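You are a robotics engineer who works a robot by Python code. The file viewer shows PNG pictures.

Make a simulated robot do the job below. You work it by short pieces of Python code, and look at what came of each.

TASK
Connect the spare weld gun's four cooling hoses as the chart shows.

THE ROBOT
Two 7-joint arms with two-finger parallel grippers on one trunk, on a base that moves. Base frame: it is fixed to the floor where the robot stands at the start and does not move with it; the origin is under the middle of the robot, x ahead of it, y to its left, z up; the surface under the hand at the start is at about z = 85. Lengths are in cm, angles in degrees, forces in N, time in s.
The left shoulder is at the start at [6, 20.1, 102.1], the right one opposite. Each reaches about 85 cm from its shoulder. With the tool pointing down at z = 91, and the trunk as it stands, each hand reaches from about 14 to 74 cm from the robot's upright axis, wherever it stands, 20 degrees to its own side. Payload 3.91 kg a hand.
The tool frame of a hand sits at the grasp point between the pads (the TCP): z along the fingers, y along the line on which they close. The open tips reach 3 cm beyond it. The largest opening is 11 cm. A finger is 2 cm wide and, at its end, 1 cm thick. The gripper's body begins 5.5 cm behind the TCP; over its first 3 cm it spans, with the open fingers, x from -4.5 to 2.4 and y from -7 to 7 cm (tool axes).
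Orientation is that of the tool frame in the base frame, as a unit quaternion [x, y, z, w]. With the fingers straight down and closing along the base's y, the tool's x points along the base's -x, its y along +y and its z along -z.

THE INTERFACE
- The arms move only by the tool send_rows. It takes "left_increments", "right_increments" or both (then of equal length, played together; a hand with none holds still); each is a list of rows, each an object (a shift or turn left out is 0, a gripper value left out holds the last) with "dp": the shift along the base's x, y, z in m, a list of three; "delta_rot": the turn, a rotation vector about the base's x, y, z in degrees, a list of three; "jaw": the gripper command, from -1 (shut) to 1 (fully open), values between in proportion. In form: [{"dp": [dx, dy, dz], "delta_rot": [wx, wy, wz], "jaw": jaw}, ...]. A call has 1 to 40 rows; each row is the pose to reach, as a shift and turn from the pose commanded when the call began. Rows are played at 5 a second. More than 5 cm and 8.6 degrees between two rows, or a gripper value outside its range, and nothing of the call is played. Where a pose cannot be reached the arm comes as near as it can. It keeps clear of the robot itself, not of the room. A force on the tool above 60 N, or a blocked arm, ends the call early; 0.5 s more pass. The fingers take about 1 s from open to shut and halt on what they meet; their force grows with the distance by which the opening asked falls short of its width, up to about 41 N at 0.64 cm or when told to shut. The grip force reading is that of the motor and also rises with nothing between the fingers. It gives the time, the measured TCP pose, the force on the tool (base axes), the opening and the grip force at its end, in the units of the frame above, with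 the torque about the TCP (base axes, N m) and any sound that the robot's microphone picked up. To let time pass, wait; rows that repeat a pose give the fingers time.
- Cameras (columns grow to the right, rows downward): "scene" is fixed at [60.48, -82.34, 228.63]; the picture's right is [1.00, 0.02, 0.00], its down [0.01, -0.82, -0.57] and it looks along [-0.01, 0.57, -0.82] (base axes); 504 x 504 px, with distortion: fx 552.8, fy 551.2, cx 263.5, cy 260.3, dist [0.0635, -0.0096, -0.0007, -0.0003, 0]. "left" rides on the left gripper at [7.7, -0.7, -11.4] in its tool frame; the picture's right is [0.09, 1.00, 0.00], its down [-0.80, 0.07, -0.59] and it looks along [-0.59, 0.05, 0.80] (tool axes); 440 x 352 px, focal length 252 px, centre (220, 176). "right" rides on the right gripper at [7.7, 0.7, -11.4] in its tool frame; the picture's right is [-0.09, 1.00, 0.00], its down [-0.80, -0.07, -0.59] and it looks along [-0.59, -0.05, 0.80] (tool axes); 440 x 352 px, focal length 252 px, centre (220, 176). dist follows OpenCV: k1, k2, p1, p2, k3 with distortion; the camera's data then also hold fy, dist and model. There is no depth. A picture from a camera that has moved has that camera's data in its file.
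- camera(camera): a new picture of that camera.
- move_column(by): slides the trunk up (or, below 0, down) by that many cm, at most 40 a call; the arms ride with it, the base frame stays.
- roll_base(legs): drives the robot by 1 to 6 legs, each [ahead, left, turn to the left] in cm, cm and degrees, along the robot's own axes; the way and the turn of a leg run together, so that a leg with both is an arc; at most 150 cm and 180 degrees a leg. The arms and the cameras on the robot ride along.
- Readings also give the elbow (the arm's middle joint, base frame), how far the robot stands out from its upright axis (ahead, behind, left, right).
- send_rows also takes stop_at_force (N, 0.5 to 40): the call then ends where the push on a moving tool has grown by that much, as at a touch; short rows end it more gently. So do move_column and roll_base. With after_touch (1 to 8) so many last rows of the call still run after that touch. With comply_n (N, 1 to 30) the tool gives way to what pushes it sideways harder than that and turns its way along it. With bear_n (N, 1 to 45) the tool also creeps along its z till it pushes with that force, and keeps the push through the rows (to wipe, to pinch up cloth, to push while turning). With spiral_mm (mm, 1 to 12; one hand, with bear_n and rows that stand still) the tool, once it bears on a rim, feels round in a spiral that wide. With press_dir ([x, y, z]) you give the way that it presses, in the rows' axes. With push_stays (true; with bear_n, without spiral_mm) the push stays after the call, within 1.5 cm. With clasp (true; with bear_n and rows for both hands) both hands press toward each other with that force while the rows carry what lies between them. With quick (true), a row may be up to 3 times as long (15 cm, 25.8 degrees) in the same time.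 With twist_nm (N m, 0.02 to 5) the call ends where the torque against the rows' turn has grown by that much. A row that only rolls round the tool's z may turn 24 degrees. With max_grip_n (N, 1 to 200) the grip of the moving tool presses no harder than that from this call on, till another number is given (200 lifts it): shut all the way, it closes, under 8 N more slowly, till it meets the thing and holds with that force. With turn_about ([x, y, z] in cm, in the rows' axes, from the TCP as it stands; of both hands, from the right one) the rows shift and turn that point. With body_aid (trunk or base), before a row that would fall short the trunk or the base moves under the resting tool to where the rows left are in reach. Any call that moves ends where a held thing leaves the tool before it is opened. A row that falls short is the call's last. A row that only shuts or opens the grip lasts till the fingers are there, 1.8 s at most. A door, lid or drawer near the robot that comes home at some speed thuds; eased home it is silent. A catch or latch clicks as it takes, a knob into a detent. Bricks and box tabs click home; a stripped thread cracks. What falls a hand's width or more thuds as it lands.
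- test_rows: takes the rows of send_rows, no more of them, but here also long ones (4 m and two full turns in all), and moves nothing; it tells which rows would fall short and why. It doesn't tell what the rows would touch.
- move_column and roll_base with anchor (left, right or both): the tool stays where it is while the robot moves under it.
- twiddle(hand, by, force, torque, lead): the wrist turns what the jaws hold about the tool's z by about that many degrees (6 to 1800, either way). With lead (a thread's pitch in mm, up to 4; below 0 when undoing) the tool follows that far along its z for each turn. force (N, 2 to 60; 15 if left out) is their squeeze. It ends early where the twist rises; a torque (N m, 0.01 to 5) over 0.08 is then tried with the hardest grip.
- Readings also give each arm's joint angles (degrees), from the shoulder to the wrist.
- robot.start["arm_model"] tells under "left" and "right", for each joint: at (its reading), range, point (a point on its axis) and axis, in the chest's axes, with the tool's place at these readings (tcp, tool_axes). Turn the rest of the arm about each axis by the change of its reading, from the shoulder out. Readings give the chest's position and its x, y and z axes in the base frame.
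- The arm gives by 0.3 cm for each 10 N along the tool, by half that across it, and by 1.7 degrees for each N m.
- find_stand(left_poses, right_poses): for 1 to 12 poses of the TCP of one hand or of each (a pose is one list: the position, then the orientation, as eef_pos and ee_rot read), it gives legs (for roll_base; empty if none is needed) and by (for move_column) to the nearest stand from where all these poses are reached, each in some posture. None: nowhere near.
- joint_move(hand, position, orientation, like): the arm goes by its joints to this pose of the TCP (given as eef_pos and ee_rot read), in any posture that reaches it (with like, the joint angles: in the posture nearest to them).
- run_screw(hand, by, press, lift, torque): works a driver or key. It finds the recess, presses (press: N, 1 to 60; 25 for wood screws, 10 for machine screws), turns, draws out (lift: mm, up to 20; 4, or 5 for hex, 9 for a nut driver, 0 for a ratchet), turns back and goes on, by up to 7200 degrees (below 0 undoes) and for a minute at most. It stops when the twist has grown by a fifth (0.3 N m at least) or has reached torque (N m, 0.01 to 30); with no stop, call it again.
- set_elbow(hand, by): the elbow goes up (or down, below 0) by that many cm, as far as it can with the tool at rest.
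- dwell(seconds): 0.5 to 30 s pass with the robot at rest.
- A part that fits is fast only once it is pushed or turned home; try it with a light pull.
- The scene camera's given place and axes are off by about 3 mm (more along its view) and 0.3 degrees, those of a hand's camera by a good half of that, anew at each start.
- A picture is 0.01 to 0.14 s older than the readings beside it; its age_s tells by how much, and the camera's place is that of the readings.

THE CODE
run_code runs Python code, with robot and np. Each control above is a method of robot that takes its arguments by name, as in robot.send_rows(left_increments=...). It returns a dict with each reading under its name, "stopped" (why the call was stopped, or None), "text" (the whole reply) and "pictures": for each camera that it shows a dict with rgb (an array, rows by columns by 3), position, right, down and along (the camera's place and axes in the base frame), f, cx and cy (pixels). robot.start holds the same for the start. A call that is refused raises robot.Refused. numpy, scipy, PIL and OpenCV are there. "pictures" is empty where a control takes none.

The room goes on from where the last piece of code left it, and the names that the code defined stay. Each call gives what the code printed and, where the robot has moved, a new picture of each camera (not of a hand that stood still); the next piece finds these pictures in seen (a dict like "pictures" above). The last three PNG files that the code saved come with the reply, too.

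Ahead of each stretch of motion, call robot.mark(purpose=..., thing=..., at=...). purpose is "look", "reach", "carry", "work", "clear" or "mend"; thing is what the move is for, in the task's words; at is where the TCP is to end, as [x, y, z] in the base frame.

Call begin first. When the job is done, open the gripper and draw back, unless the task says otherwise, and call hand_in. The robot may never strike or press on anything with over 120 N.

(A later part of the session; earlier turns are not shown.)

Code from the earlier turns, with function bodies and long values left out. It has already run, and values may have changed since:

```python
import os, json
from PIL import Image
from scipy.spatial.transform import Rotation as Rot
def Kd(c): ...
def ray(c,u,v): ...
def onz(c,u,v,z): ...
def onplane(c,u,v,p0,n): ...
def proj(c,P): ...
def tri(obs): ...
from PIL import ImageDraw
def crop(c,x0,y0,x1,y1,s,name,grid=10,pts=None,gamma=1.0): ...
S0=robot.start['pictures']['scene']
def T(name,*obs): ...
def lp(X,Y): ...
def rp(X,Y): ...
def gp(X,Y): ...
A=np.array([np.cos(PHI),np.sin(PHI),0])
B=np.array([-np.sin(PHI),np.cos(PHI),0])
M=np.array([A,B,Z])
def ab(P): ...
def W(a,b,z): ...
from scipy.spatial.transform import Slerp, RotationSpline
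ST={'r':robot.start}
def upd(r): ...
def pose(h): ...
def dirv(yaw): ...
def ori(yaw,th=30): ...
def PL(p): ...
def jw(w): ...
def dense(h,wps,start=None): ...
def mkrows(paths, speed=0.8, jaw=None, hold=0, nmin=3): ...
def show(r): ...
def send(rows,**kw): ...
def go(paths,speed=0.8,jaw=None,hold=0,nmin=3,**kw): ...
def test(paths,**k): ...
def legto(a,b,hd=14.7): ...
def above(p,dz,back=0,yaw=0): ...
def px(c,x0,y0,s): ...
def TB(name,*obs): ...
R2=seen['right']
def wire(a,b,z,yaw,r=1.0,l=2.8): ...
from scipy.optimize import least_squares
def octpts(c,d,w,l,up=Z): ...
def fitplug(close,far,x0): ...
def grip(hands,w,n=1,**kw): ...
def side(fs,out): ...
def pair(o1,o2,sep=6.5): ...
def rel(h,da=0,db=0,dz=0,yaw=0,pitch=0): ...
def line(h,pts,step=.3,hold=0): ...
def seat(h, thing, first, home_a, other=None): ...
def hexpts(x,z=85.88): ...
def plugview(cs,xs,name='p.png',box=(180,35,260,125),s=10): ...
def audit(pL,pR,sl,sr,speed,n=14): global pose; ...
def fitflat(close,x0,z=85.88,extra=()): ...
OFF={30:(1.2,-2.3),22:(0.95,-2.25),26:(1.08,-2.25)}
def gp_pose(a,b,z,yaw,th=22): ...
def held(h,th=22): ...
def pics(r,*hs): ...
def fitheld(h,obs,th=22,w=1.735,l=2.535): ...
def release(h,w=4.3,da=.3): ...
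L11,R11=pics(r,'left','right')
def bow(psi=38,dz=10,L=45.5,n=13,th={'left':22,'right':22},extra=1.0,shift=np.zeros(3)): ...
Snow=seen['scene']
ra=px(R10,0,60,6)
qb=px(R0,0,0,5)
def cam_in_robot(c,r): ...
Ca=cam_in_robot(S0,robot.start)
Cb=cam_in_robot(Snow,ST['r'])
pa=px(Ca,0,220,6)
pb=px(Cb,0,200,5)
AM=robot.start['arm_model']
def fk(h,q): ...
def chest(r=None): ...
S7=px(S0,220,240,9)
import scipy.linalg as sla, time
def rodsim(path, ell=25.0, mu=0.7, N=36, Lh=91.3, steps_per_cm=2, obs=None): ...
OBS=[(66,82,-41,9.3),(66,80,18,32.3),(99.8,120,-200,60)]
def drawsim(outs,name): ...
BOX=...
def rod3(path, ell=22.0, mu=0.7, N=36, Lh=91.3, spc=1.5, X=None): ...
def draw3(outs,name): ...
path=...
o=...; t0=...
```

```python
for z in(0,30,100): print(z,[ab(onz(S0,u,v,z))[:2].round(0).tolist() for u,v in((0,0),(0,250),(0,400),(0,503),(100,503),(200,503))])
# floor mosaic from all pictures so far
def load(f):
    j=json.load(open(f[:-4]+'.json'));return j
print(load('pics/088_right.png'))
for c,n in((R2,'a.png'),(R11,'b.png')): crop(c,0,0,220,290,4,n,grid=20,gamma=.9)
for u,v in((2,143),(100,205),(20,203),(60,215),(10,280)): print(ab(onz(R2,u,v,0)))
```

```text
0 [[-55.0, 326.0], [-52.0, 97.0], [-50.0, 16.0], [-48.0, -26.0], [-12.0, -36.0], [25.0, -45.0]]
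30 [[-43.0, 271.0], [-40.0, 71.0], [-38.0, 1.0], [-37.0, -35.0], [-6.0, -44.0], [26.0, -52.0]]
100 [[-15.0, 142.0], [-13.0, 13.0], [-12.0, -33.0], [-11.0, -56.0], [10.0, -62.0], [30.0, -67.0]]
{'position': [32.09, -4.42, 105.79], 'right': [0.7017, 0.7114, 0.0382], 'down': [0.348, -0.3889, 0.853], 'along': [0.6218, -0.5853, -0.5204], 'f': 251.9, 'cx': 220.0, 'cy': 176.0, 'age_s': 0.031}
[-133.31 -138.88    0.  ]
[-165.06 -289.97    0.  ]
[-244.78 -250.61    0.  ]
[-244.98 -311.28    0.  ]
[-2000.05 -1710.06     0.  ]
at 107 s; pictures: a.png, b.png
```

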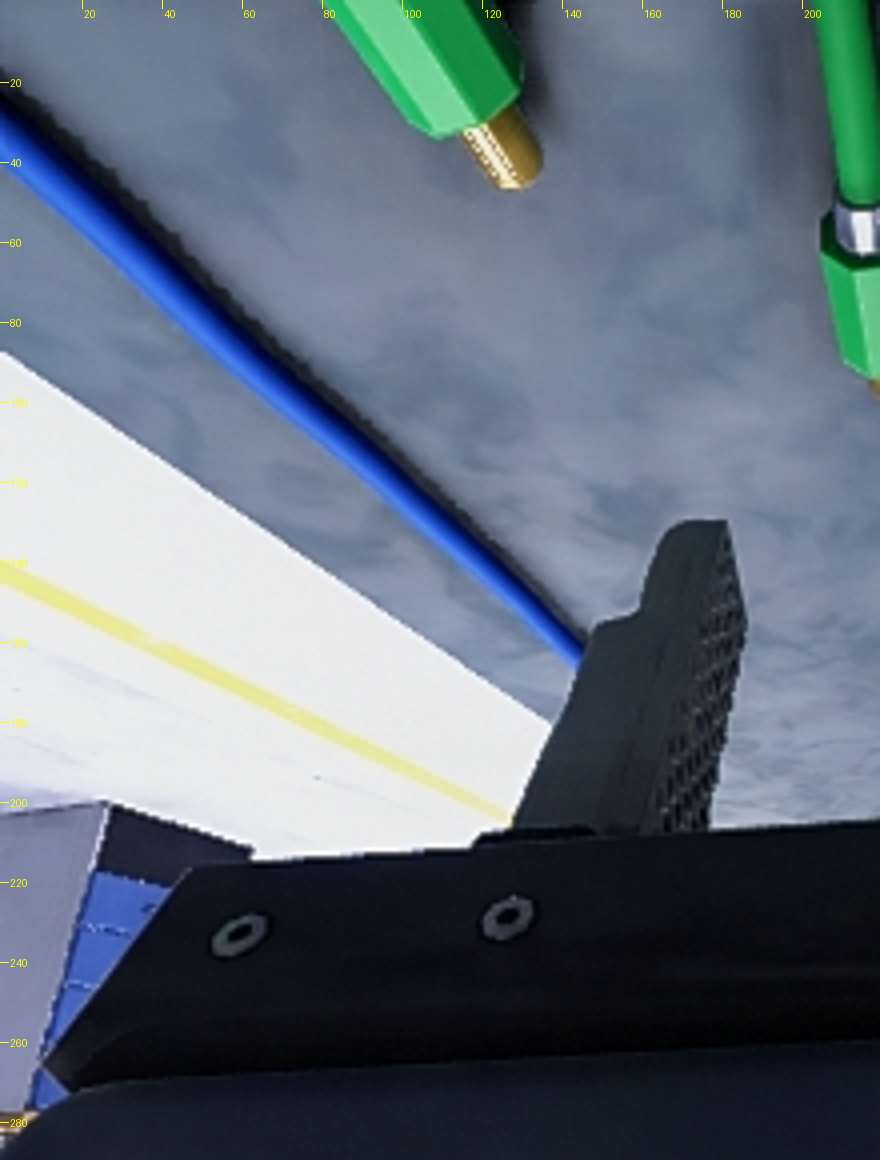

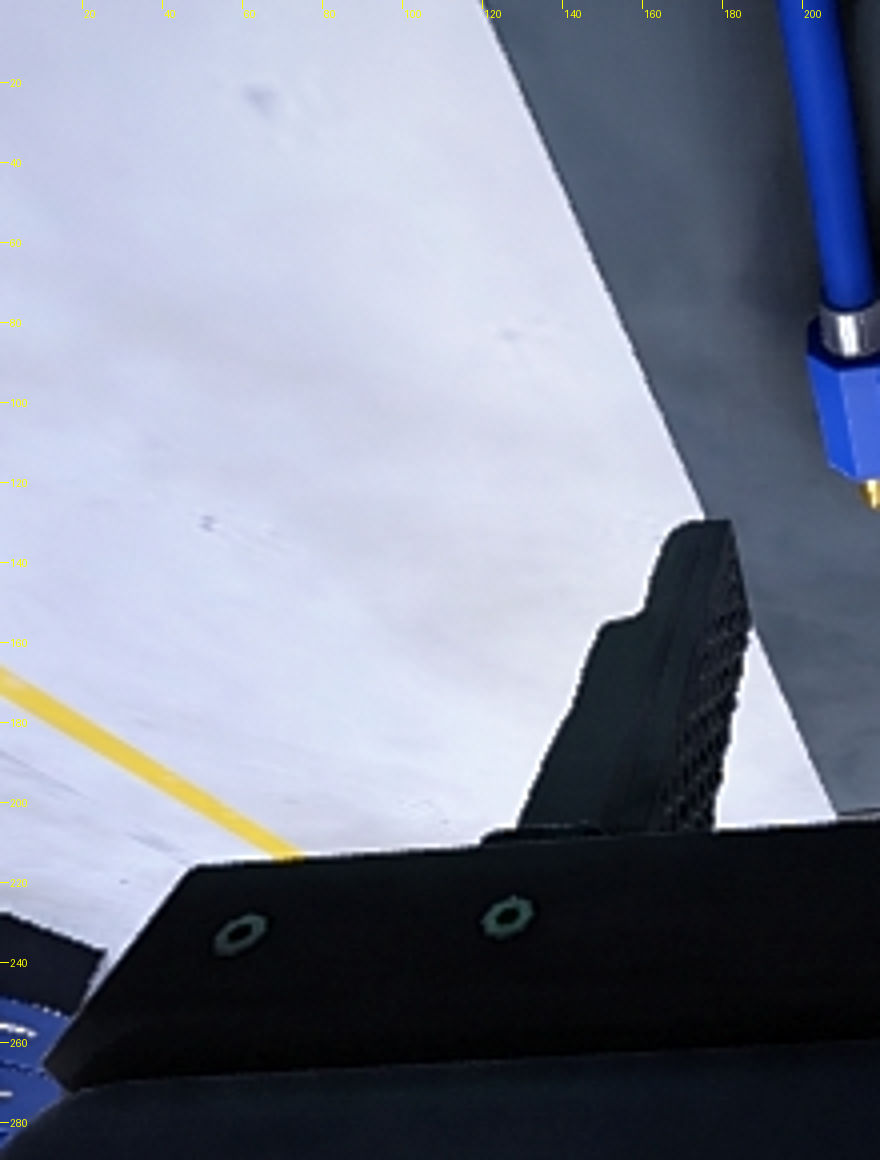

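```python
OFF[32]=(1.25,-2.2)
def ik(h,tp,base,zc,q0,hd=0):
    # base=(a,b) with heading hd relative to bench
    C=M.T@Rot.from_euler('z',hd,degrees=True).as_matrix();c=W(base[0],base[1],zc)
    rg=np.array(AM[h]['range']);q0=np.array(q0,float)
    def f(q):
        p,R,_,_=fk(h,q)
        return np.r_[(c+C@p-tp[0])*3,Rot.from_matrix((C@R)@tp[1].as_matrix().T).as_rotvec(degrees=True),(q-q0)*.002,(q[2]-(8 if h=='right' else 0))*.03]
    s=least_squares(f,np.clip(q0,rg[:,0]+3,rg[:,1]-3),bounds=(rg[:,0]+2,rg[:,1]-2))
    _,_,pts,_=fk(h,s.x);e=ab(c+C@pts[3]);w=ab(c+C@pts[5])
    return s.x,np.linalg.norm(s.fun[:6]),e,w
def segd(p,a_,b_):
    t=np.clip(np.dot(p-a_,b_-a_)/np.dot(b_-a_,b_-a_),0,1);return np.linalg.norm(p-a_-t*(b_-a_))
q=[0,30,8,80,-30,70,20]
for nm,tp,base in(('travel',gp_pose(70,-68,118,60,32),(23,-38)),('above',gp_pose(87.5,-57.3,92,90,32),(23,-38)),('pick',gp_pose(87.5,-57.3,85.85,90,32),(23,-38)),('t1',gp_pose(72,-70,90,50,32),(23,-38)),('t2',gp_pose(62,-72,91,30,32),(23,-38)),
   ('back',gp_pose(-20,-82,112,15,32),(-35,-38)),('sweep',gp_pose(0,10,112,-45,32),(-35,5)),('down',gp_pose(37,25,85.9,-78,32),(1,5))):
    q,err,e,w=ik('right',tp,base,114,q);print(nm,q.round(0),'err %.2f'%err,'elbow',e,'wrist',w,'tipdist %.1f'%min(segd(np.array([a,-57.5,z]),e,w) for a in(71.7,75.4) for z in(110,114.3)))
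path=[(87.5,-57.3,85.9,90,0),(84,-65,88,80,0),(72,-70,90,50,0),(62,-72,91,30,0),(30,-72,91,30,0),(4,-72,91,30,0),(-22,-84,112,15,0),(-22,-62,112,15,0),(-22,-41,112,15,0),(-12,-15,112,-15,0),(0,5,112,-45,0),(18,5,112,-45,0),(36,5,112,-45,0),(37,25,86,-78,0)]
for nm,ell,mu in(('s1.png',21,.8),('s2.png',27,.5)):
    o,h=rod3(path,ell,mu);print(h,[x[-1][:2].round(0).tolist() for x in o]);draw3(o,nm)
```

```text
travel [ 24.  10.   8.  88.  11.  70. -82.] err 0.00 elbow [ 34.25 -71.82 144.47] wrist [ 63.94 -78.48 137.59] tipdist 32.3
above [  14.   67.    8.   46.    5.   70. -102.] err 0.00 elbow [ 58.94 -69.83 124.14] wrist [ 87.5  -69.41 111.59] tipdist 12.3
pick [  16.   73.    8.   44.    4.   66. -105.] err 0.00 elbow [ 60.   -69.79 120.18] wrist [ 87.5  -69.41 105.44] tipdist 12.1
t1 [  37.   38.    8.  101.   21.   28. -103.] err 0.00 elbow [ 45.58 -79.1  134.61] wrist [ 64.21 -79.27 109.59] tipdist 23.0
t2 [  48.   26.    8.  124.   58.   14. -132.] err 0.00 elbow [ 38.55 -78.81 138.95] wrist [ 51.51 -78.05 110.59] tipdist 28.8
back [ 108.  -19.    8.  121.   36.   77. -129.] err 0.00 elbow [-25.71 -59.07 147.65] wrist [-31.7  -85.13 131.59] tipdist 103.0
sweep [ 72. -82.  89.  97.  36.  76.  57.] err 0.06 elbow [-39.23  13.26 129.38] wrist [ -8.56  18.54 131.61] tipdist 111.9
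down [101. -82. 145.  74.  12.  60. 129.] err 19.00 elbow [ 13.44  14.11 129.71] wrist [ 32.67  29.76 110.78] tipdist 93.1
{1: {3, 4, 5, 6}, 7: {4, 5}} [[88.0, 26.0], [88.0, 18.0], [88.0, 11.0], [90.0, -9.0], [87.0, -36.0], [56.0, -51.0], [56.0, -51.0], [57.0, -51.0], [58.0, -54.0], [56.0, -57.0], [57.0, -57.0], [56.0, -57.0], [55.0, -59.0]]
{1: {3, 4, 5, 6}, 7: {4, 5}} [[88.0, 26.0], [88.0, 18.0], [89.0, 11.0], [97.0, -12.0], [88.0, -36.0], [57.0, -51.0], [62.0, -52.0], [61.0, -54.0], [62.0, -56.0], [60.0, -56.0], [64.0, -65.0], [63.0, -72.0], [62.0, -63.0]]
at 107 s; pictures: s1.png, s2.png
```

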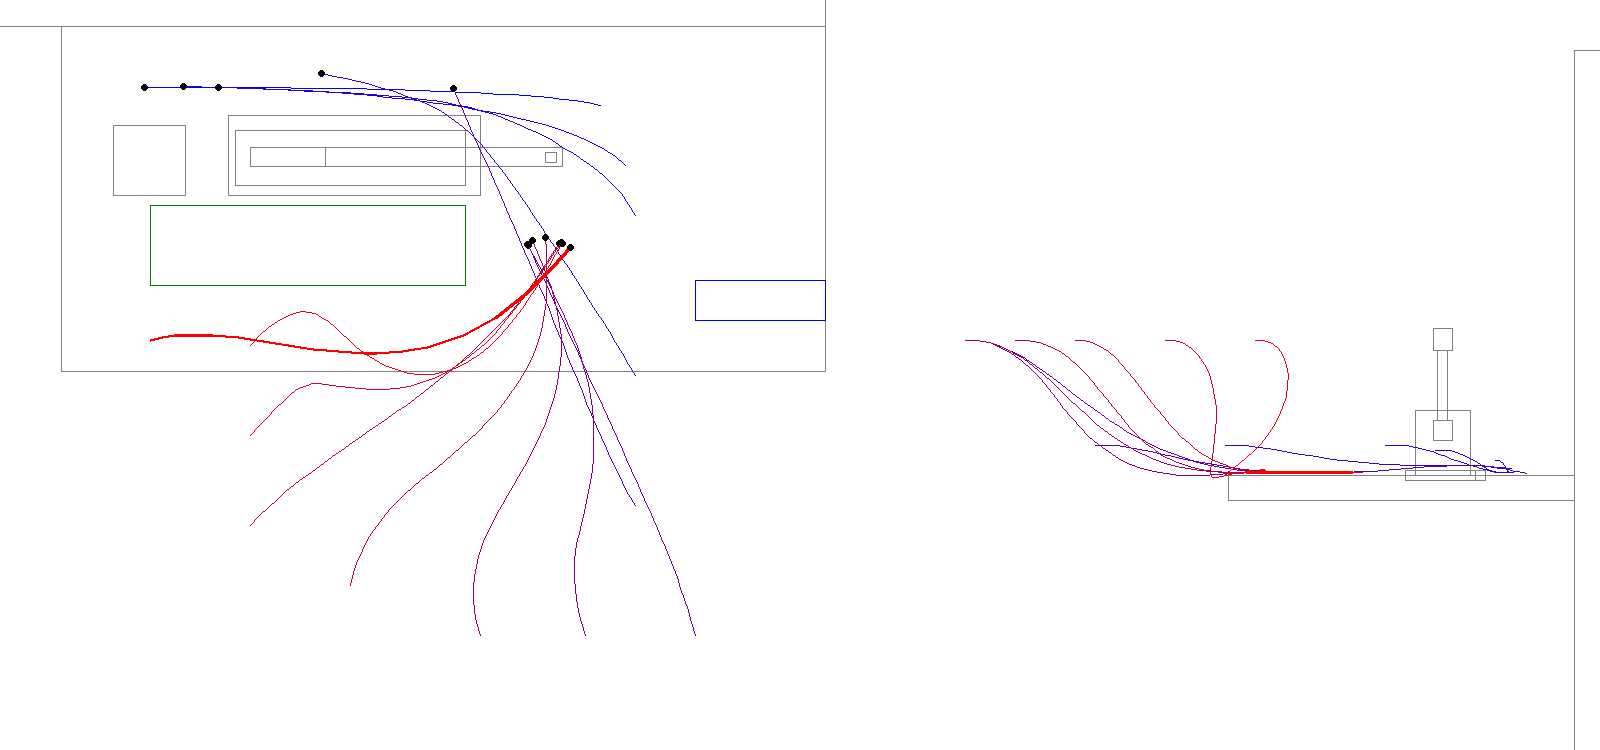

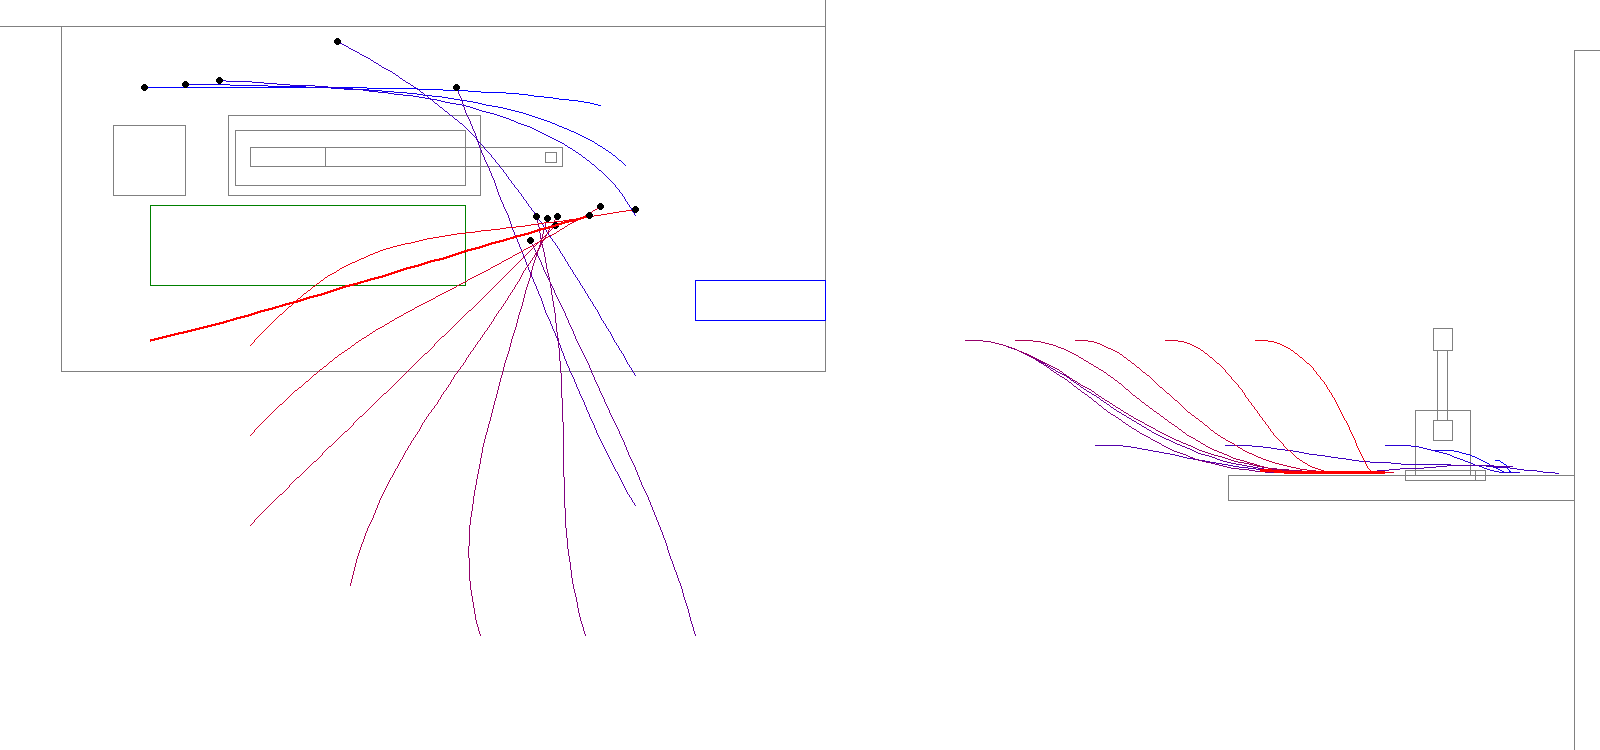

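```python
q=[48,26,8,124,58,14,-132]
def chain(h,seq,q,zc=114):
    prev=None
    for tp,base in seq:
        if prev is not None and prev[1]==base:
            for s in np.linspace(0,1,8)[1:-1]:
                q,err,e,w=ik(h,(prev[0][0]*(1-s)+tp[0]*s,Slerp([0,1],Rot.concatenate([prev[0][1],tp[1]]))(s)),base,zc,q)
        q,err,e,w=ik(h,tp,base,zc,q);prev=(tp,base)
        print(ab(tp[0]),base,q.round(0),'err %.2f'%err,'elbow',e,'wrist',w)
    return q
chain('right',[(gp_pose(4,-72,91,30,32),(-35,-38)),(gp_pose(-20,-82,112,15,32),(-35,-38)),(gp_pose(-20,-29,112,15,32),(-35,15)),(gp_pose(-4,-8,112,-15,32),(-35,15)),(gp_pose(2,12,108,-50,32),(-35,15)),(gp_pose(38,12,108,-50,32),(1,15)),(gp_pose(38,25,85.9,-78,32),(1,15))],q)
print()
chain('right',[(gp_pose(38,12,108,-50,32),(1,5)),(gp_pose(38,25,85.9,-78,32),(1,5))],[-30,30,8,90,-30,70,110])
pL=[rel('left',-3,0,4.5),gp_pose(50,32,104,0,22),(W(34,36,122),ori(0,10))]
pR=[rel('right',-2.5,0,4.5),gp_pose(53,-8,105,20,26),gp_pose(45,-24,108,55,32)]
test({'left':pL,'right':pR})
```

```text
[  2.92 -72.62  93.2 ] (-35, -38) [  48.   26.    8.  124.   59.   15. -132.] err 0.00 elbow [-19.42 -78.78 138.97] wrist [ -6.49 -78.05 110.59]
[-21.21 -82.32 114.2 ] (-35, -38) [ 108.  -19.    8.  121.   36.   77. -129.] err 0.00 elbow [-25.62 -59.08 147.64] wrist [-31.7  -85.13 131.59]
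[-21.21 -29.32 114.2 ] (-35, 15) [ 109.  -19.    8.  121.   36.   77. -129.] err 0.00 elbow [-25.59  -6.08 147.64] wrist [-31.7  -32.13 131.59]
[ -5.21  -7.68 114.2 ] (-35, 15) [-14. -22.   8. 140. -45.  49.  58.] err 0.00 elbow [-41.47 -18.72 142.41] wrist [-15.7   -4.87 131.59]
[  1.2   12.96 110.2 ] (-35, 15) [-45.  33.   8. 109. -49.  74. 129.] err 0.00 elbow [-16.09  -2.39 145.11] wrist [ -5.79  21.28 127.59]
[ 37.2   12.96 110.2 ] (1, 15) [-45.  33.   8. 109. -49.  74. 129.] err 0.00 elbow [ 19.91  -2.39 145.1 ] wrist [ 30.21  21.28 127.59]
[37.74 26.22 88.1 ] (1, 15) [-47.  80.   8.  75. -45.  74. 160.] err 0.00 elbow [ 29.71  15.72 127.71] wrist [ 35.48  36.84 105.49]

[ 37.2   12.96 110.2 ] (1, 5) [-53.  46.   8.  92. -45.  80. 131.] err 0.00 elbow [ 21.43  -4.58 142.67] wrist [ 30.21  21.28 127.59]
[37.74 26.22 88.1 ] (1, 5) [-55.  94.   8.  46. -39.  88. 153.] err 0.00 elbow [ 26.33  11.56 121.31] wrist [ 35.48  36.84 105.49]
every row is in reach
at 107 s; pictures: scene
```

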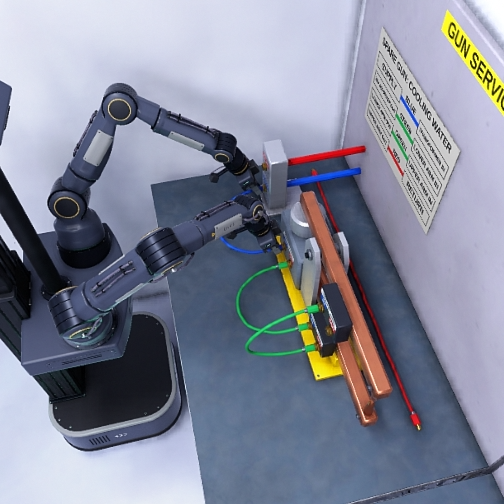

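```python
robot.mark(purpose='clear',thing='blue hose',at=rel('right',-2.5,0,4.5)[0].tolist())
r=send({'left_increments':[{'jaw':jw(4.3)}]*3,'right_increments':[{'dp':(W(.4,0,0)/100).tolist(),'jaw':jw(4.3)}]*3})
pL=[rel('left',-3,0,4.5),gp_pose(50,32,104,0,22),(W(34,36,122),ori(0,10))]
pR=[rel('right',-2.5,0,4.5),gp_pose(53,-8,105,20,26),gp_pose(45,-24,108,55,32)]
if min(r['left_gripper_width'],r['right_gripper_width'])>3.5:
    r=go({'left':pL,'right':pR},speed=.85)
    robot.mark(purpose='reach',thing='red hose plug behind the gun',at=gp_pose(87.5,-57.3,85.85,90,32)[0].tolist())
    if r['stopped'] is None:
        r=upd(robot.move_column(by=12));show(r)
        r=upd(robot.roll_base(legs=[legto(1,-37.5)]));show(r)
```

```text
t 107.9 stopped=None
 left abz [64.25 25.15 94.19] yaw -0.1 tilt 25.9 roll -0.4 F [ 0.21 -0.78  0.3 ] T [-0.   -0.04 -0.03] w 4.33 g 0 q [-5, 39, 0, 82, -34, 38, 24]
 right abz [64.27  0.55 94.32] yaw -0.1 tilt 22.0 roll 0.1 F [ 0.55 -1.07 -0.4 ] T [ 0.01 -0.    0.01] w 4.34 g 0 q [-13, 51, 13, 71, -46, 53, 43]
 base [0.83 5.7 ] hd 14.2 chest z 101.9
 >> left joints allow a turn about the tool's z of: [210.0, -210.0] | right joints allow a turn about the tool's z of: [180.0, -220.0]
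t 111.3 stopped=None
 left abz [ 33.89  36.03 122.08] yaw 0.1 tilt 10.2 roll 0.3 F [ 0.46 -0.22  0.  ] T [ 0.02 -0.03  0.  ] w 4.33 g 0 q [-3, -12, 5, 86, -21, 97, 4]
 right abz [ 44.09 -25.09 110.26] yaw 55.1 tilt 32.3 roll 0.1 F [-0.8   0.11 -0.4 ] T [ 0.02 -0.05  0.  ] w 4.34 g 0 q [34, 3, 18, 93, 12, 70, -78]
 base [0.85 5.7 ] hd 14.2 chest z 101.9
 >> left joints allow a turn about the tool's z of: [180.0, -180.0] | right joints allow a turn about the tool's z of: [250.0, -90.0]
t 113.3 stopped=None
 left abz [ 33.92  35.96 133.93] yaw 0.1 tilt 10.2 roll 0.2 F [-0.17  0.15  0.6 ] T [-0.01  0.01  0.  ] w 4.33 g 0 q [-3, -12, 6, 86, -20, 97, 3]
 right abz [ 44.04 -25.29 122.21] yaw 54.9 tilt 32.4 roll -0.0 F [-0.15 -0.17  0.3 ] T [0.02 0.   0.03] w 4.34 g 0 q [36, 3, 20, 93, 12, 70, -78]
 base [0.85 5.7 ] hd 14.2 chest z 114.0
t 116.2 stopped=None
 left abz [ 33.7   -5.82 134.05] yaw 0.9 tilt 10.2 roll 0.3 F [0.44 0.09 0.5 ] T [-0.01 -0.02  0.02] w 4.33 g 0 q [-3, -12, 6, 86, -20, 97, 3]
 right abz [ 44.8  -66.93 122.11] yaw 55.8 tilt 32.3 roll 0.1 F [-0.15 -0.58  0.4 ] T [ 0.02 -0.01 -0.01] w 4.34 g 0 q [36, 3, 20, 93, 12, 70, -78]
 base [  1.18 -36.53] hd 14.9 chest z 113.8
at 116 s; pictures: scene, right, left
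```

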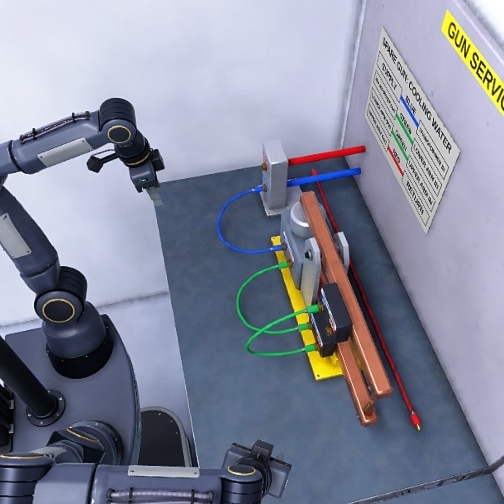

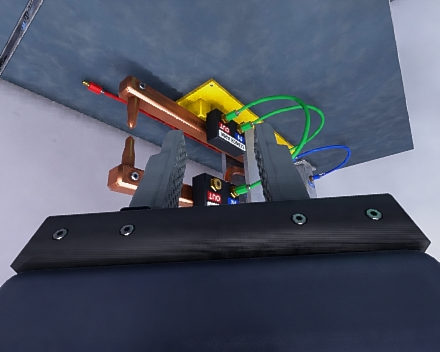

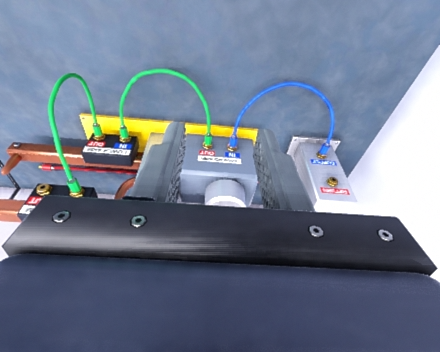

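```python
L14=seen['left'];R14=seen['right'];S14=seen['scene']
crop(L14,280,110,380,215,10,'l.png');crop(R14,70,60,260,215,7,'r.png',gamma=.7)
r=upd(robot.roll_base(legs=[legto(23,-37.8)]));show(r)
```

```text
t 118.2 stopped=None
 left abz [ 55.71  -7.14 134.03] yaw 0.8 tilt 10.2 roll 0.2 F [ 0.7  -0.08 -0.2 ] T [-0.01 -0.01 -0.01] w 4.33 g 0 q [-3, -12, 6, 86, -20, 97, 3]
 right abz [ 66.48 -68.31 122.11] yaw 55.5 tilt 32.2 roll 0.1 F [-0.13 -0.9   0.  ] T [0.01 0.02 0.01] w 4.34 g 0 q [36, 3, 20, 93, 12, 70, -78]
 base [ 22.6  -37.76] hd 14.7 chest z 113.9
at 118 s; pictures: scene, right, left, l.png, r.png
```

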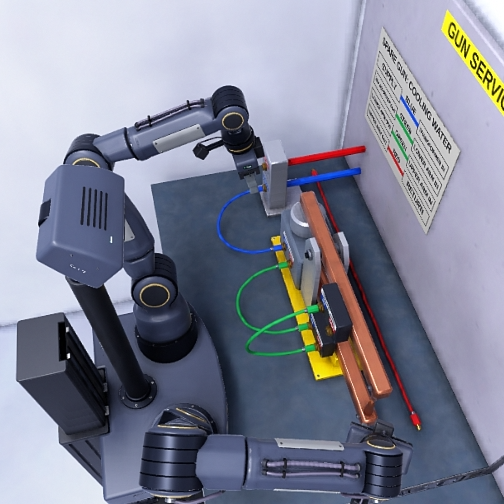

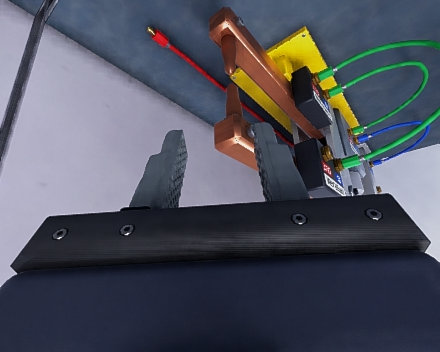

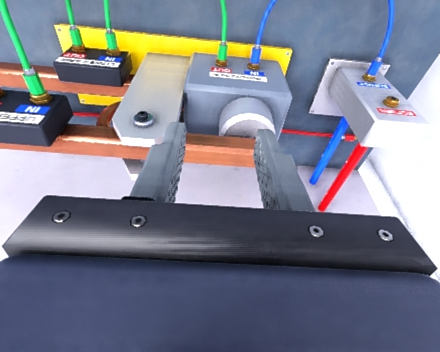

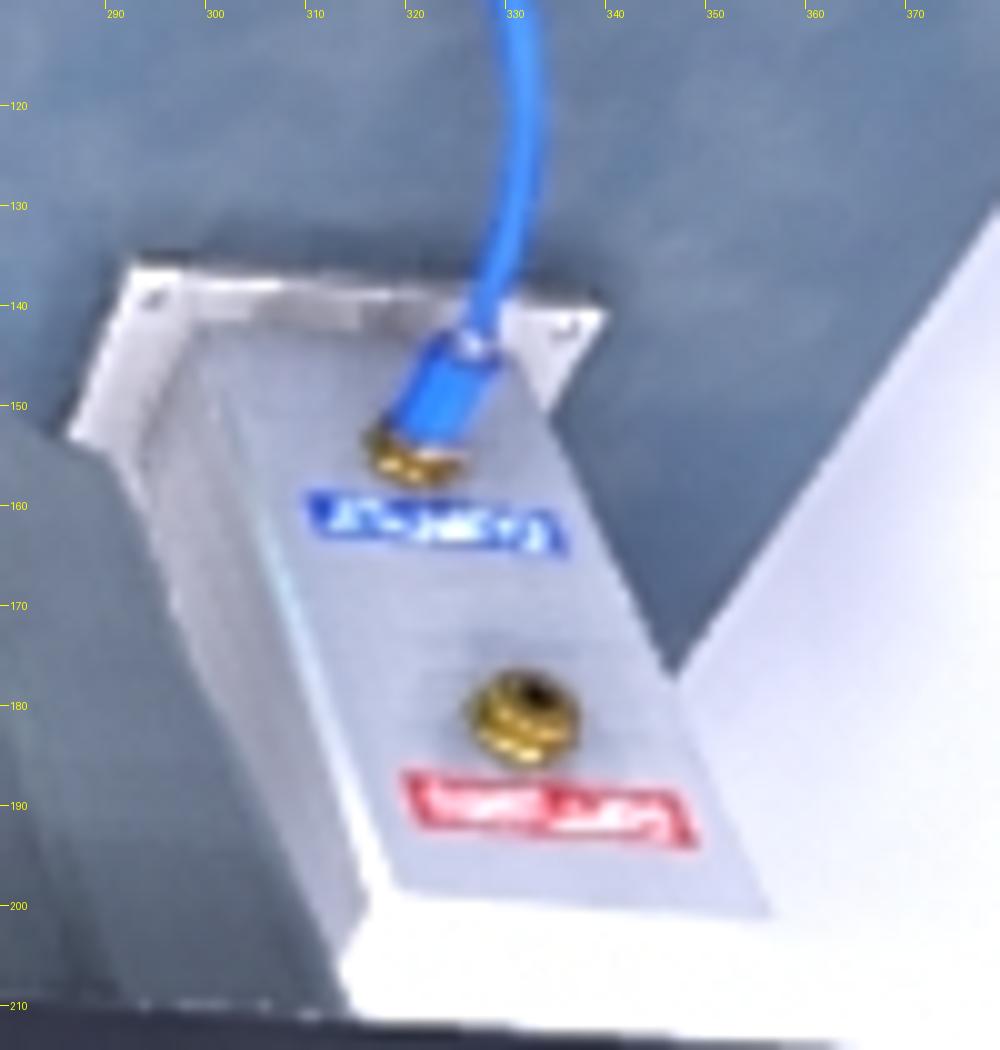

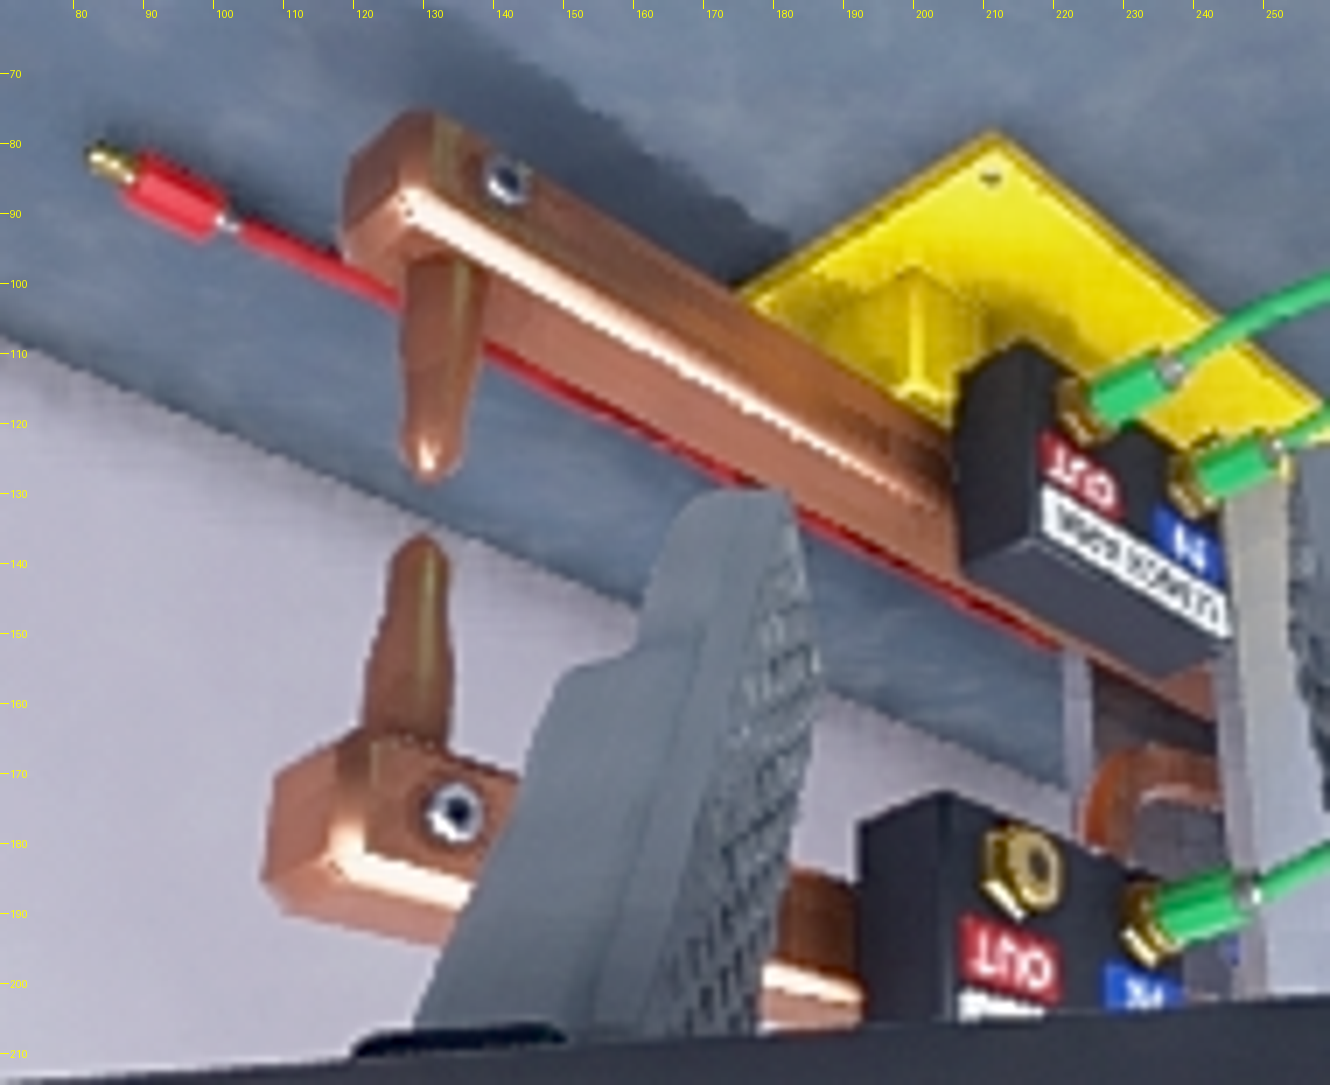

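```python
R15=seen['right']
l14=px(L14,280,110,10);r14=px(R14,70,60,7)
print('RET',ab(onplane(*l14(536,693),W(66.65,0,0),A)))
TB('red',ra(655,474),r14(173,196),(R15,160,39))
pr=gp_pose(87.55,-57.3,85.85,90,32)
pR=[gp_pose(84,-66,109,84,32),above(pr,5)]
test({'right':pR},speed=.7);test({'right':pR+[pr]},speed=.7)
r=go({'right':pR},speed=.7)
print('elbow',ab(r['right_elbow']))
R16,=pics(r,'right')
crop(R16,170,30,270,130,10,'r.png',pts=proj(R16,hexpts((87.55,-57.3,90))),gamma=.8)
```

```text
RET [ 66.65  25.19 101.66]
red [ 87.62 -57.12  86.13] [0.15 0.09 0.18]
every row is in reach
every row is in reach
t 122.0 stopped=None
 left abz [ 55.72  -7.16 134.11] yaw 0.8 tilt 10.2 roll 0.2 F [-0.14  0.66  0.1 ] T [0.03 0.   0.03] w 4.33 g 0 q [-3, -12, 6, 86, -20, 97, 3]
 right abz [ 87.54 -58.48  92.93] yaw 89.8 tilt 32.3 roll -0.1 F [-0.44 -0.5   1.  ] T [-0.02  0.03  0.02] w 4.34 g 0 q [19, 68, 20, 48, -7, 68, -98]
 base [ 22.58 -37.76] hd 14.7 chest z 113.9
 >> right joints allow a turn about the tool's z of: [290.0, -80.0]
elbow [ 58.68 -71.96 122.45]
at 122 s; pictures: scene, right, r.png
```

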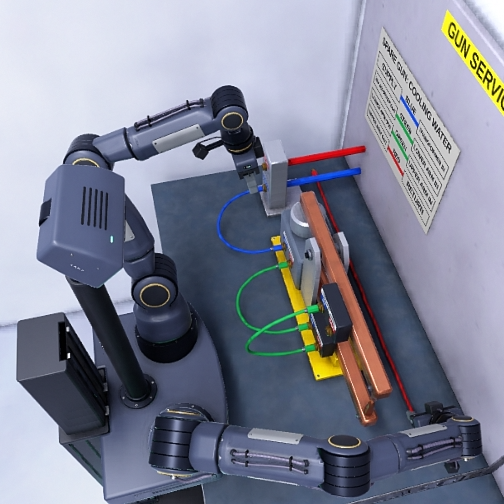

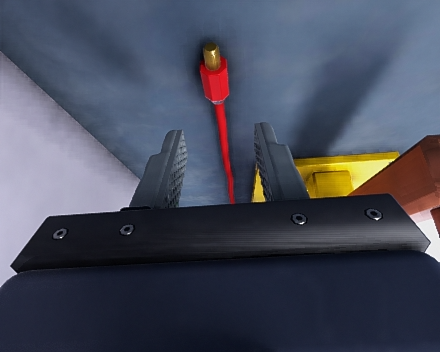

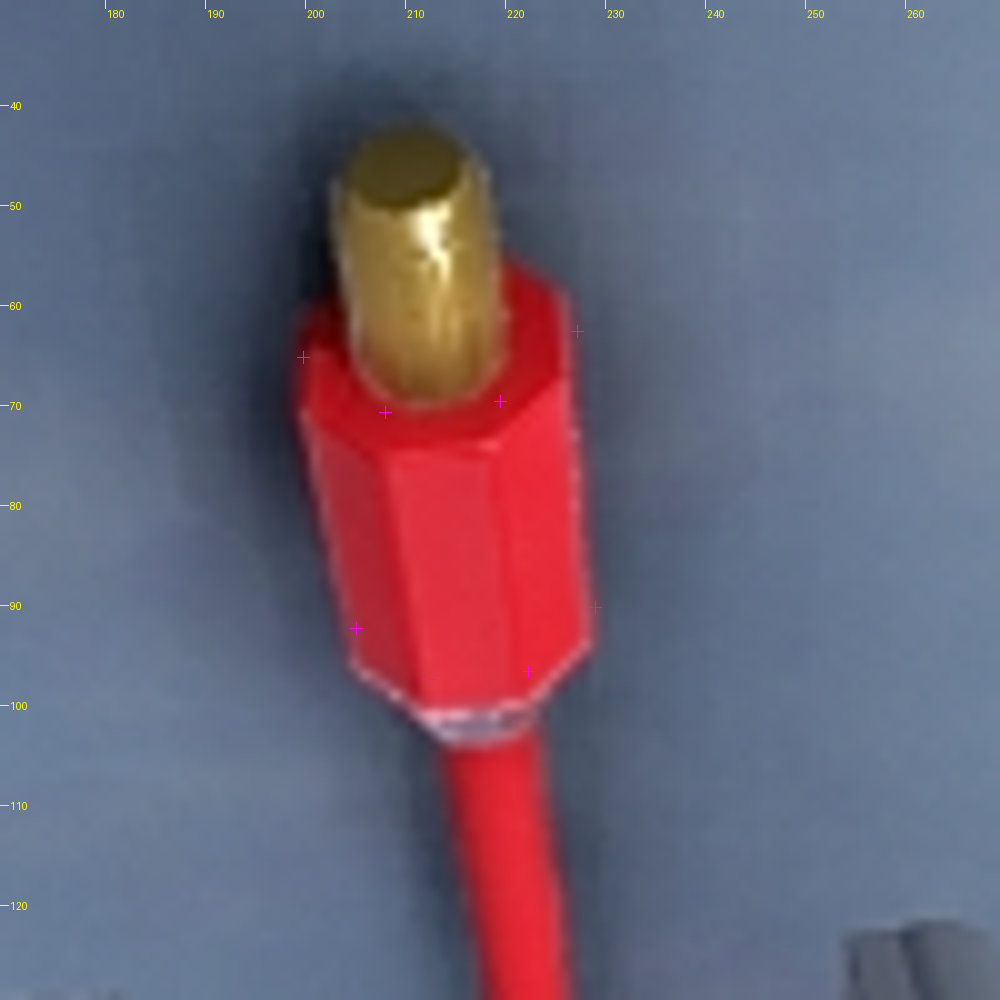

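```python
r16=px(R16,170,30,10)
x=fitflat([r16(300,404),r16(382,450),r16(497,441),r16(568,376),r16(351,661),r16(421,710),r16(522,702),r16(592,643)],[87.5,-57,90])
pr=gp_pose(x[0],x[1]-.05,85.8,x[2],32)
robot.mark(purpose='reach',thing='red hose plug behind the gun',at=pr[0].tolist())
r=go({'right':[pr]},speed=.25,stop_at_force=4)
if pose('right')[0][2]<88.4: r=grip(['right'],0)
```

```text
[ 87.62 -56.95  89.82] rms 0.25
t 124.5 stopped=None
 left abz [ 55.73  -7.16 134.11] yaw 0.8 tilt 10.2 roll 0.2 F [-0.05  0.22  1.2 ] T [-0.06  0.02 -0.01] w 4.33 g 0 q [-3, -12, 6, 86, -20, 97, 3]
 right abz [ 87.51 -58.44  87.98] yaw 90.1 tilt 32.0 roll 0.2 F [-0.2   1.19  0.  ] T [-0.02  0.01  0.  ] w 4.34 g 0 q [20, 73, 20, 45, -8, 66, -101]
 base [ 22.58 -37.76] hd 14.7 chest z 113.9
 >> right joints allow a turn about the tool's z of: [290.0, -80.0]
t 125.5 stopped=None
 left abz [ 55.73  -7.17 134.11] yaw 0.8 tilt 10.2 roll 0.2 F [-0.39 -0.31 -0.8 ] T [-0.01 -0.02 -0.03] w 4.33 g 0 q [-3, -12, 6, 86, -20, 97, 3]
 right abz [ 87.51 -58.42  88.  ] yaw 90.0 tilt 32.0 roll 0.2 F [0.  0.  1.1] T [-0.02 -0.04  0.01] w 1.64 g 40 q [20, 73, 19, 45, -8, 66, -100]
 base [ 22.58 -37.76] hd 14.7 chest z 113.9
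 >> right joints allow a turn about the tool's z of: [290.0, -80.0]
at 126 s; pictures: scene, right
```

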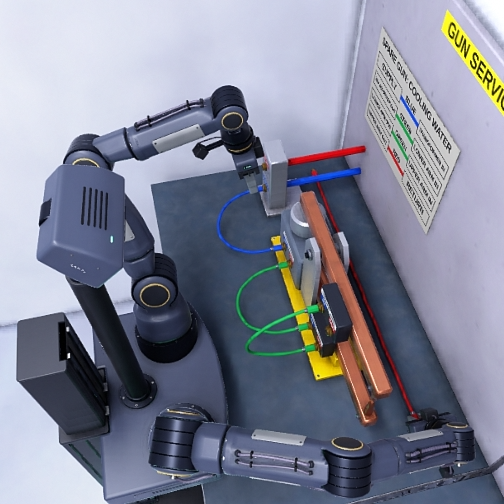

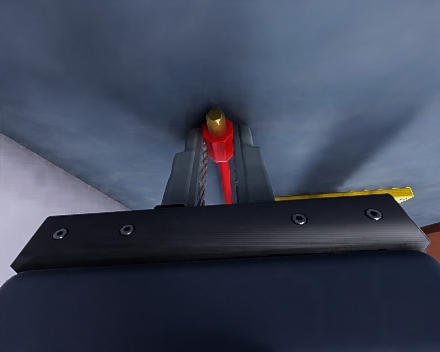

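```python
path=[(87.5,-57.3,85.9,90,0),(86.5,-64,87.3,85,0),(76,-71,88.5,58,0),(66,-73,89.5,36,0),(30,-73,89.5,36,0),(5,-73,89.5,36,0),(-14,-73,89.5,36,0),(-21,-62,106,5,0),(-19,-32,108,-42,0),(-13,1,108,-42,0),(9,19,108,-42,0),(38,22,108,-42,0),(38,27,86,-78,0)]
for nm,ell,mu in(('s1.png',21,.8),('s2.png',27,.5)):
    o,h=rod3(path,ell,mu);print(h,[x[-1][:2].round(0).tolist() for x in o]);draw3(o,nm)
pR=[gp_pose(86.5,-64,87.3,85,32),gp_pose(76,-71,88.5,58,32),gp_pose(66,-73,89.5,36,32)]
test({'right':pR},speed=.45)
robot.mark(purpose='carry',thing='red hose out from behind the gun',at=pR[-1][0].tolist())
r=go({'right':pR},speed=.45)
```

```text
{1: {3, 4, 5, 6}, 7: {5}} [[87.0, 27.0], [88.0, 19.0], [88.0, 13.0], [92.0, -13.0], [88.0, -35.0], [72.0, -44.0], [65.0, -47.0], [64.0, -47.0], [57.0, -49.0], [57.0, -49.0], [57.0, -50.0], [58.0, -54.0]]
{1: {4, 5, 6}, 3: {4, 5}} [[87.0, 27.0], [88.0, 18.0], [89.0, 12.0], [99.0, -17.0], [89.0, -40.0], [72.0, -45.0], [65.0, -47.0], [64.0, -48.0], [58.0, -49.0], [57.0, -53.0], [55.0, -59.0], [55.0, -62.0]]
every row is in reach
t 130.2 stopped=None
 left abz [ 55.73  -7.21 134.12] yaw 0.8 tilt 10.2 roll 0.2 F [ 0.09 -0.44  0.3 ] T [-0.02 -0.01 -0.01] w 4.33 g 0 q [-3, -12, 6, 86, -20, 97, 3]
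 right abz [ 65.01 -73.61  91.89] yaw 36.1 tilt 31.7 roll -0.0 F [ 0.14 -0.24 -1.3 ] T [-0.02  0.01  0.04] w 1.64 g 41 q [59, 33, 24, 114, 11, 16, -92]
 base [ 22.58 -37.76] hd 14.7 chest z 113.9
 >> right joints allow a turn about the tool's z of: [310.0, -150.0]
at 130 s; pictures: scene, right, s1.png, s2.png
```

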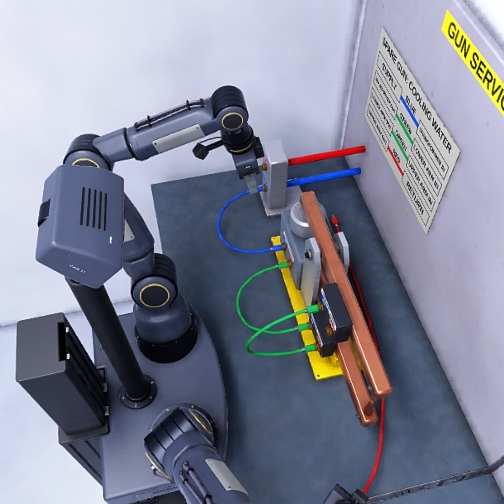

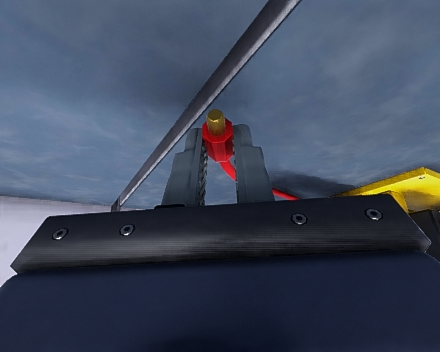

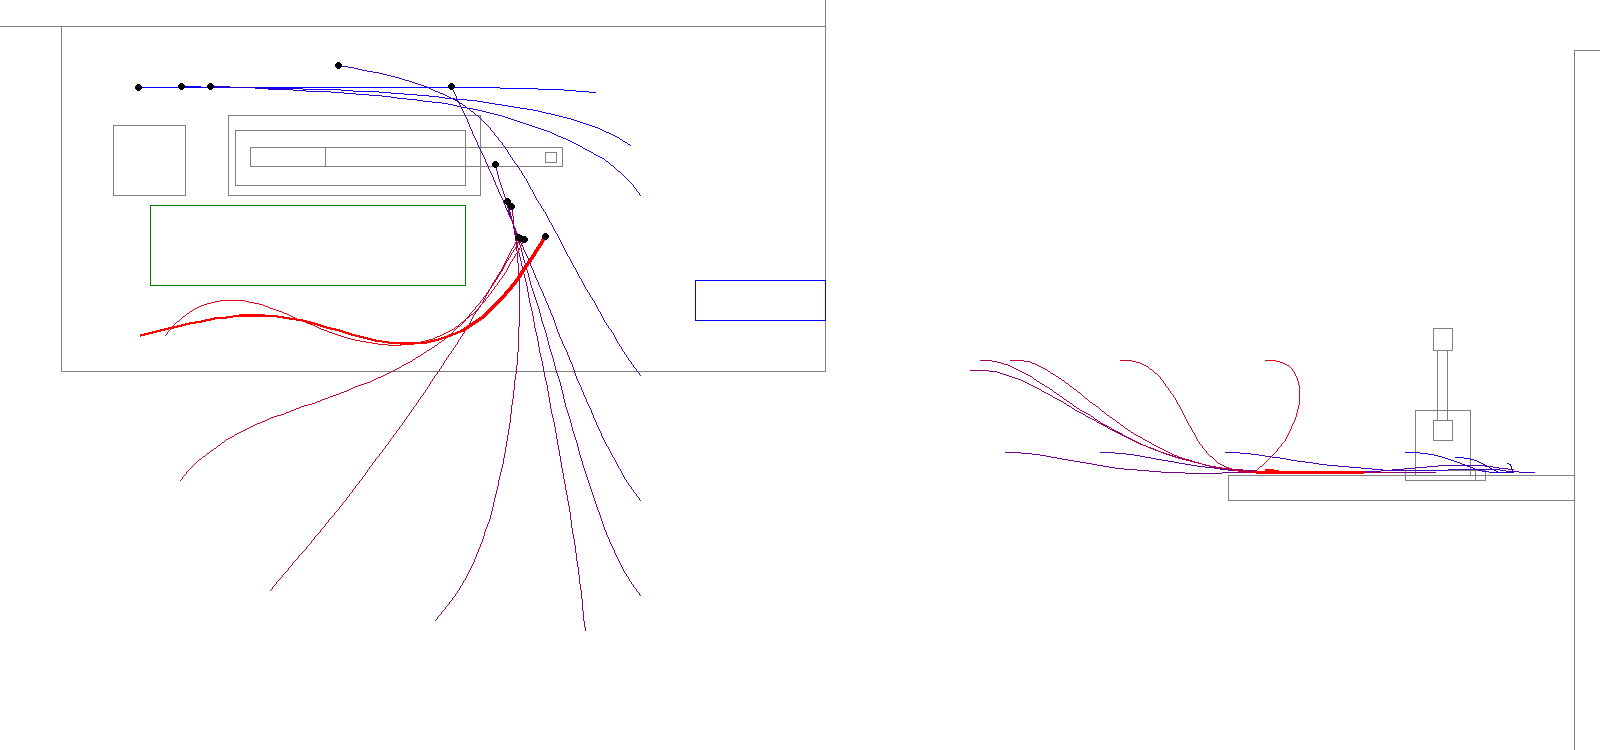

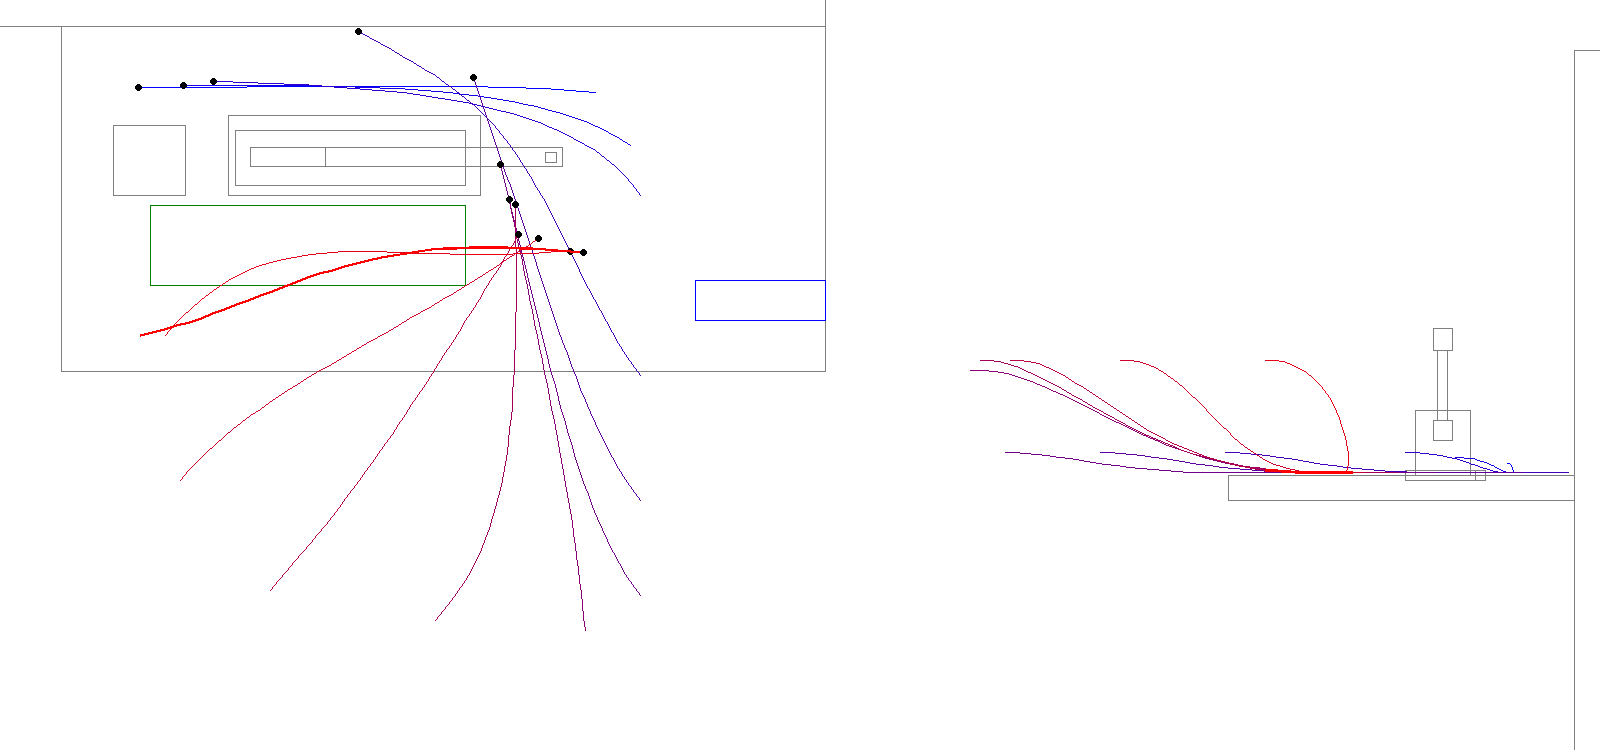

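```python
robot.mark(purpose='carry',thing='red hose out from behind the gun',at=W(-18,-83,92).tolist())
r=upd(robot.roll_base(legs=[[-44,2,0],[-36,-12,0]],stop_at_force=12));show(r)
```

```text
t 147.3 stopped=None
 left abz [-25.09 -17.09 134.13] yaw 0.7 tilt 10.2 roll 0.2 F [-0.44 -0.09 -0.2 ] T [-0.01 -0.02 -0.03] w 4.33 g 0 q [-3, -12, 6, 86, -20, 97, 3]
 right abz [-15.77 -83.66  91.79] yaw 36.1 tilt 31.7 roll -0.0 F [1.36 0.47 0.2 ] T [ 0.03  0.02 -0.05] w 1.64 g 41 q [59, 33, 24, 114, 11, 16, -92]
 base [-57.   -47.36] hd 14.8 chest z 113.8
at 147 s; pictures: scene, right, left
```

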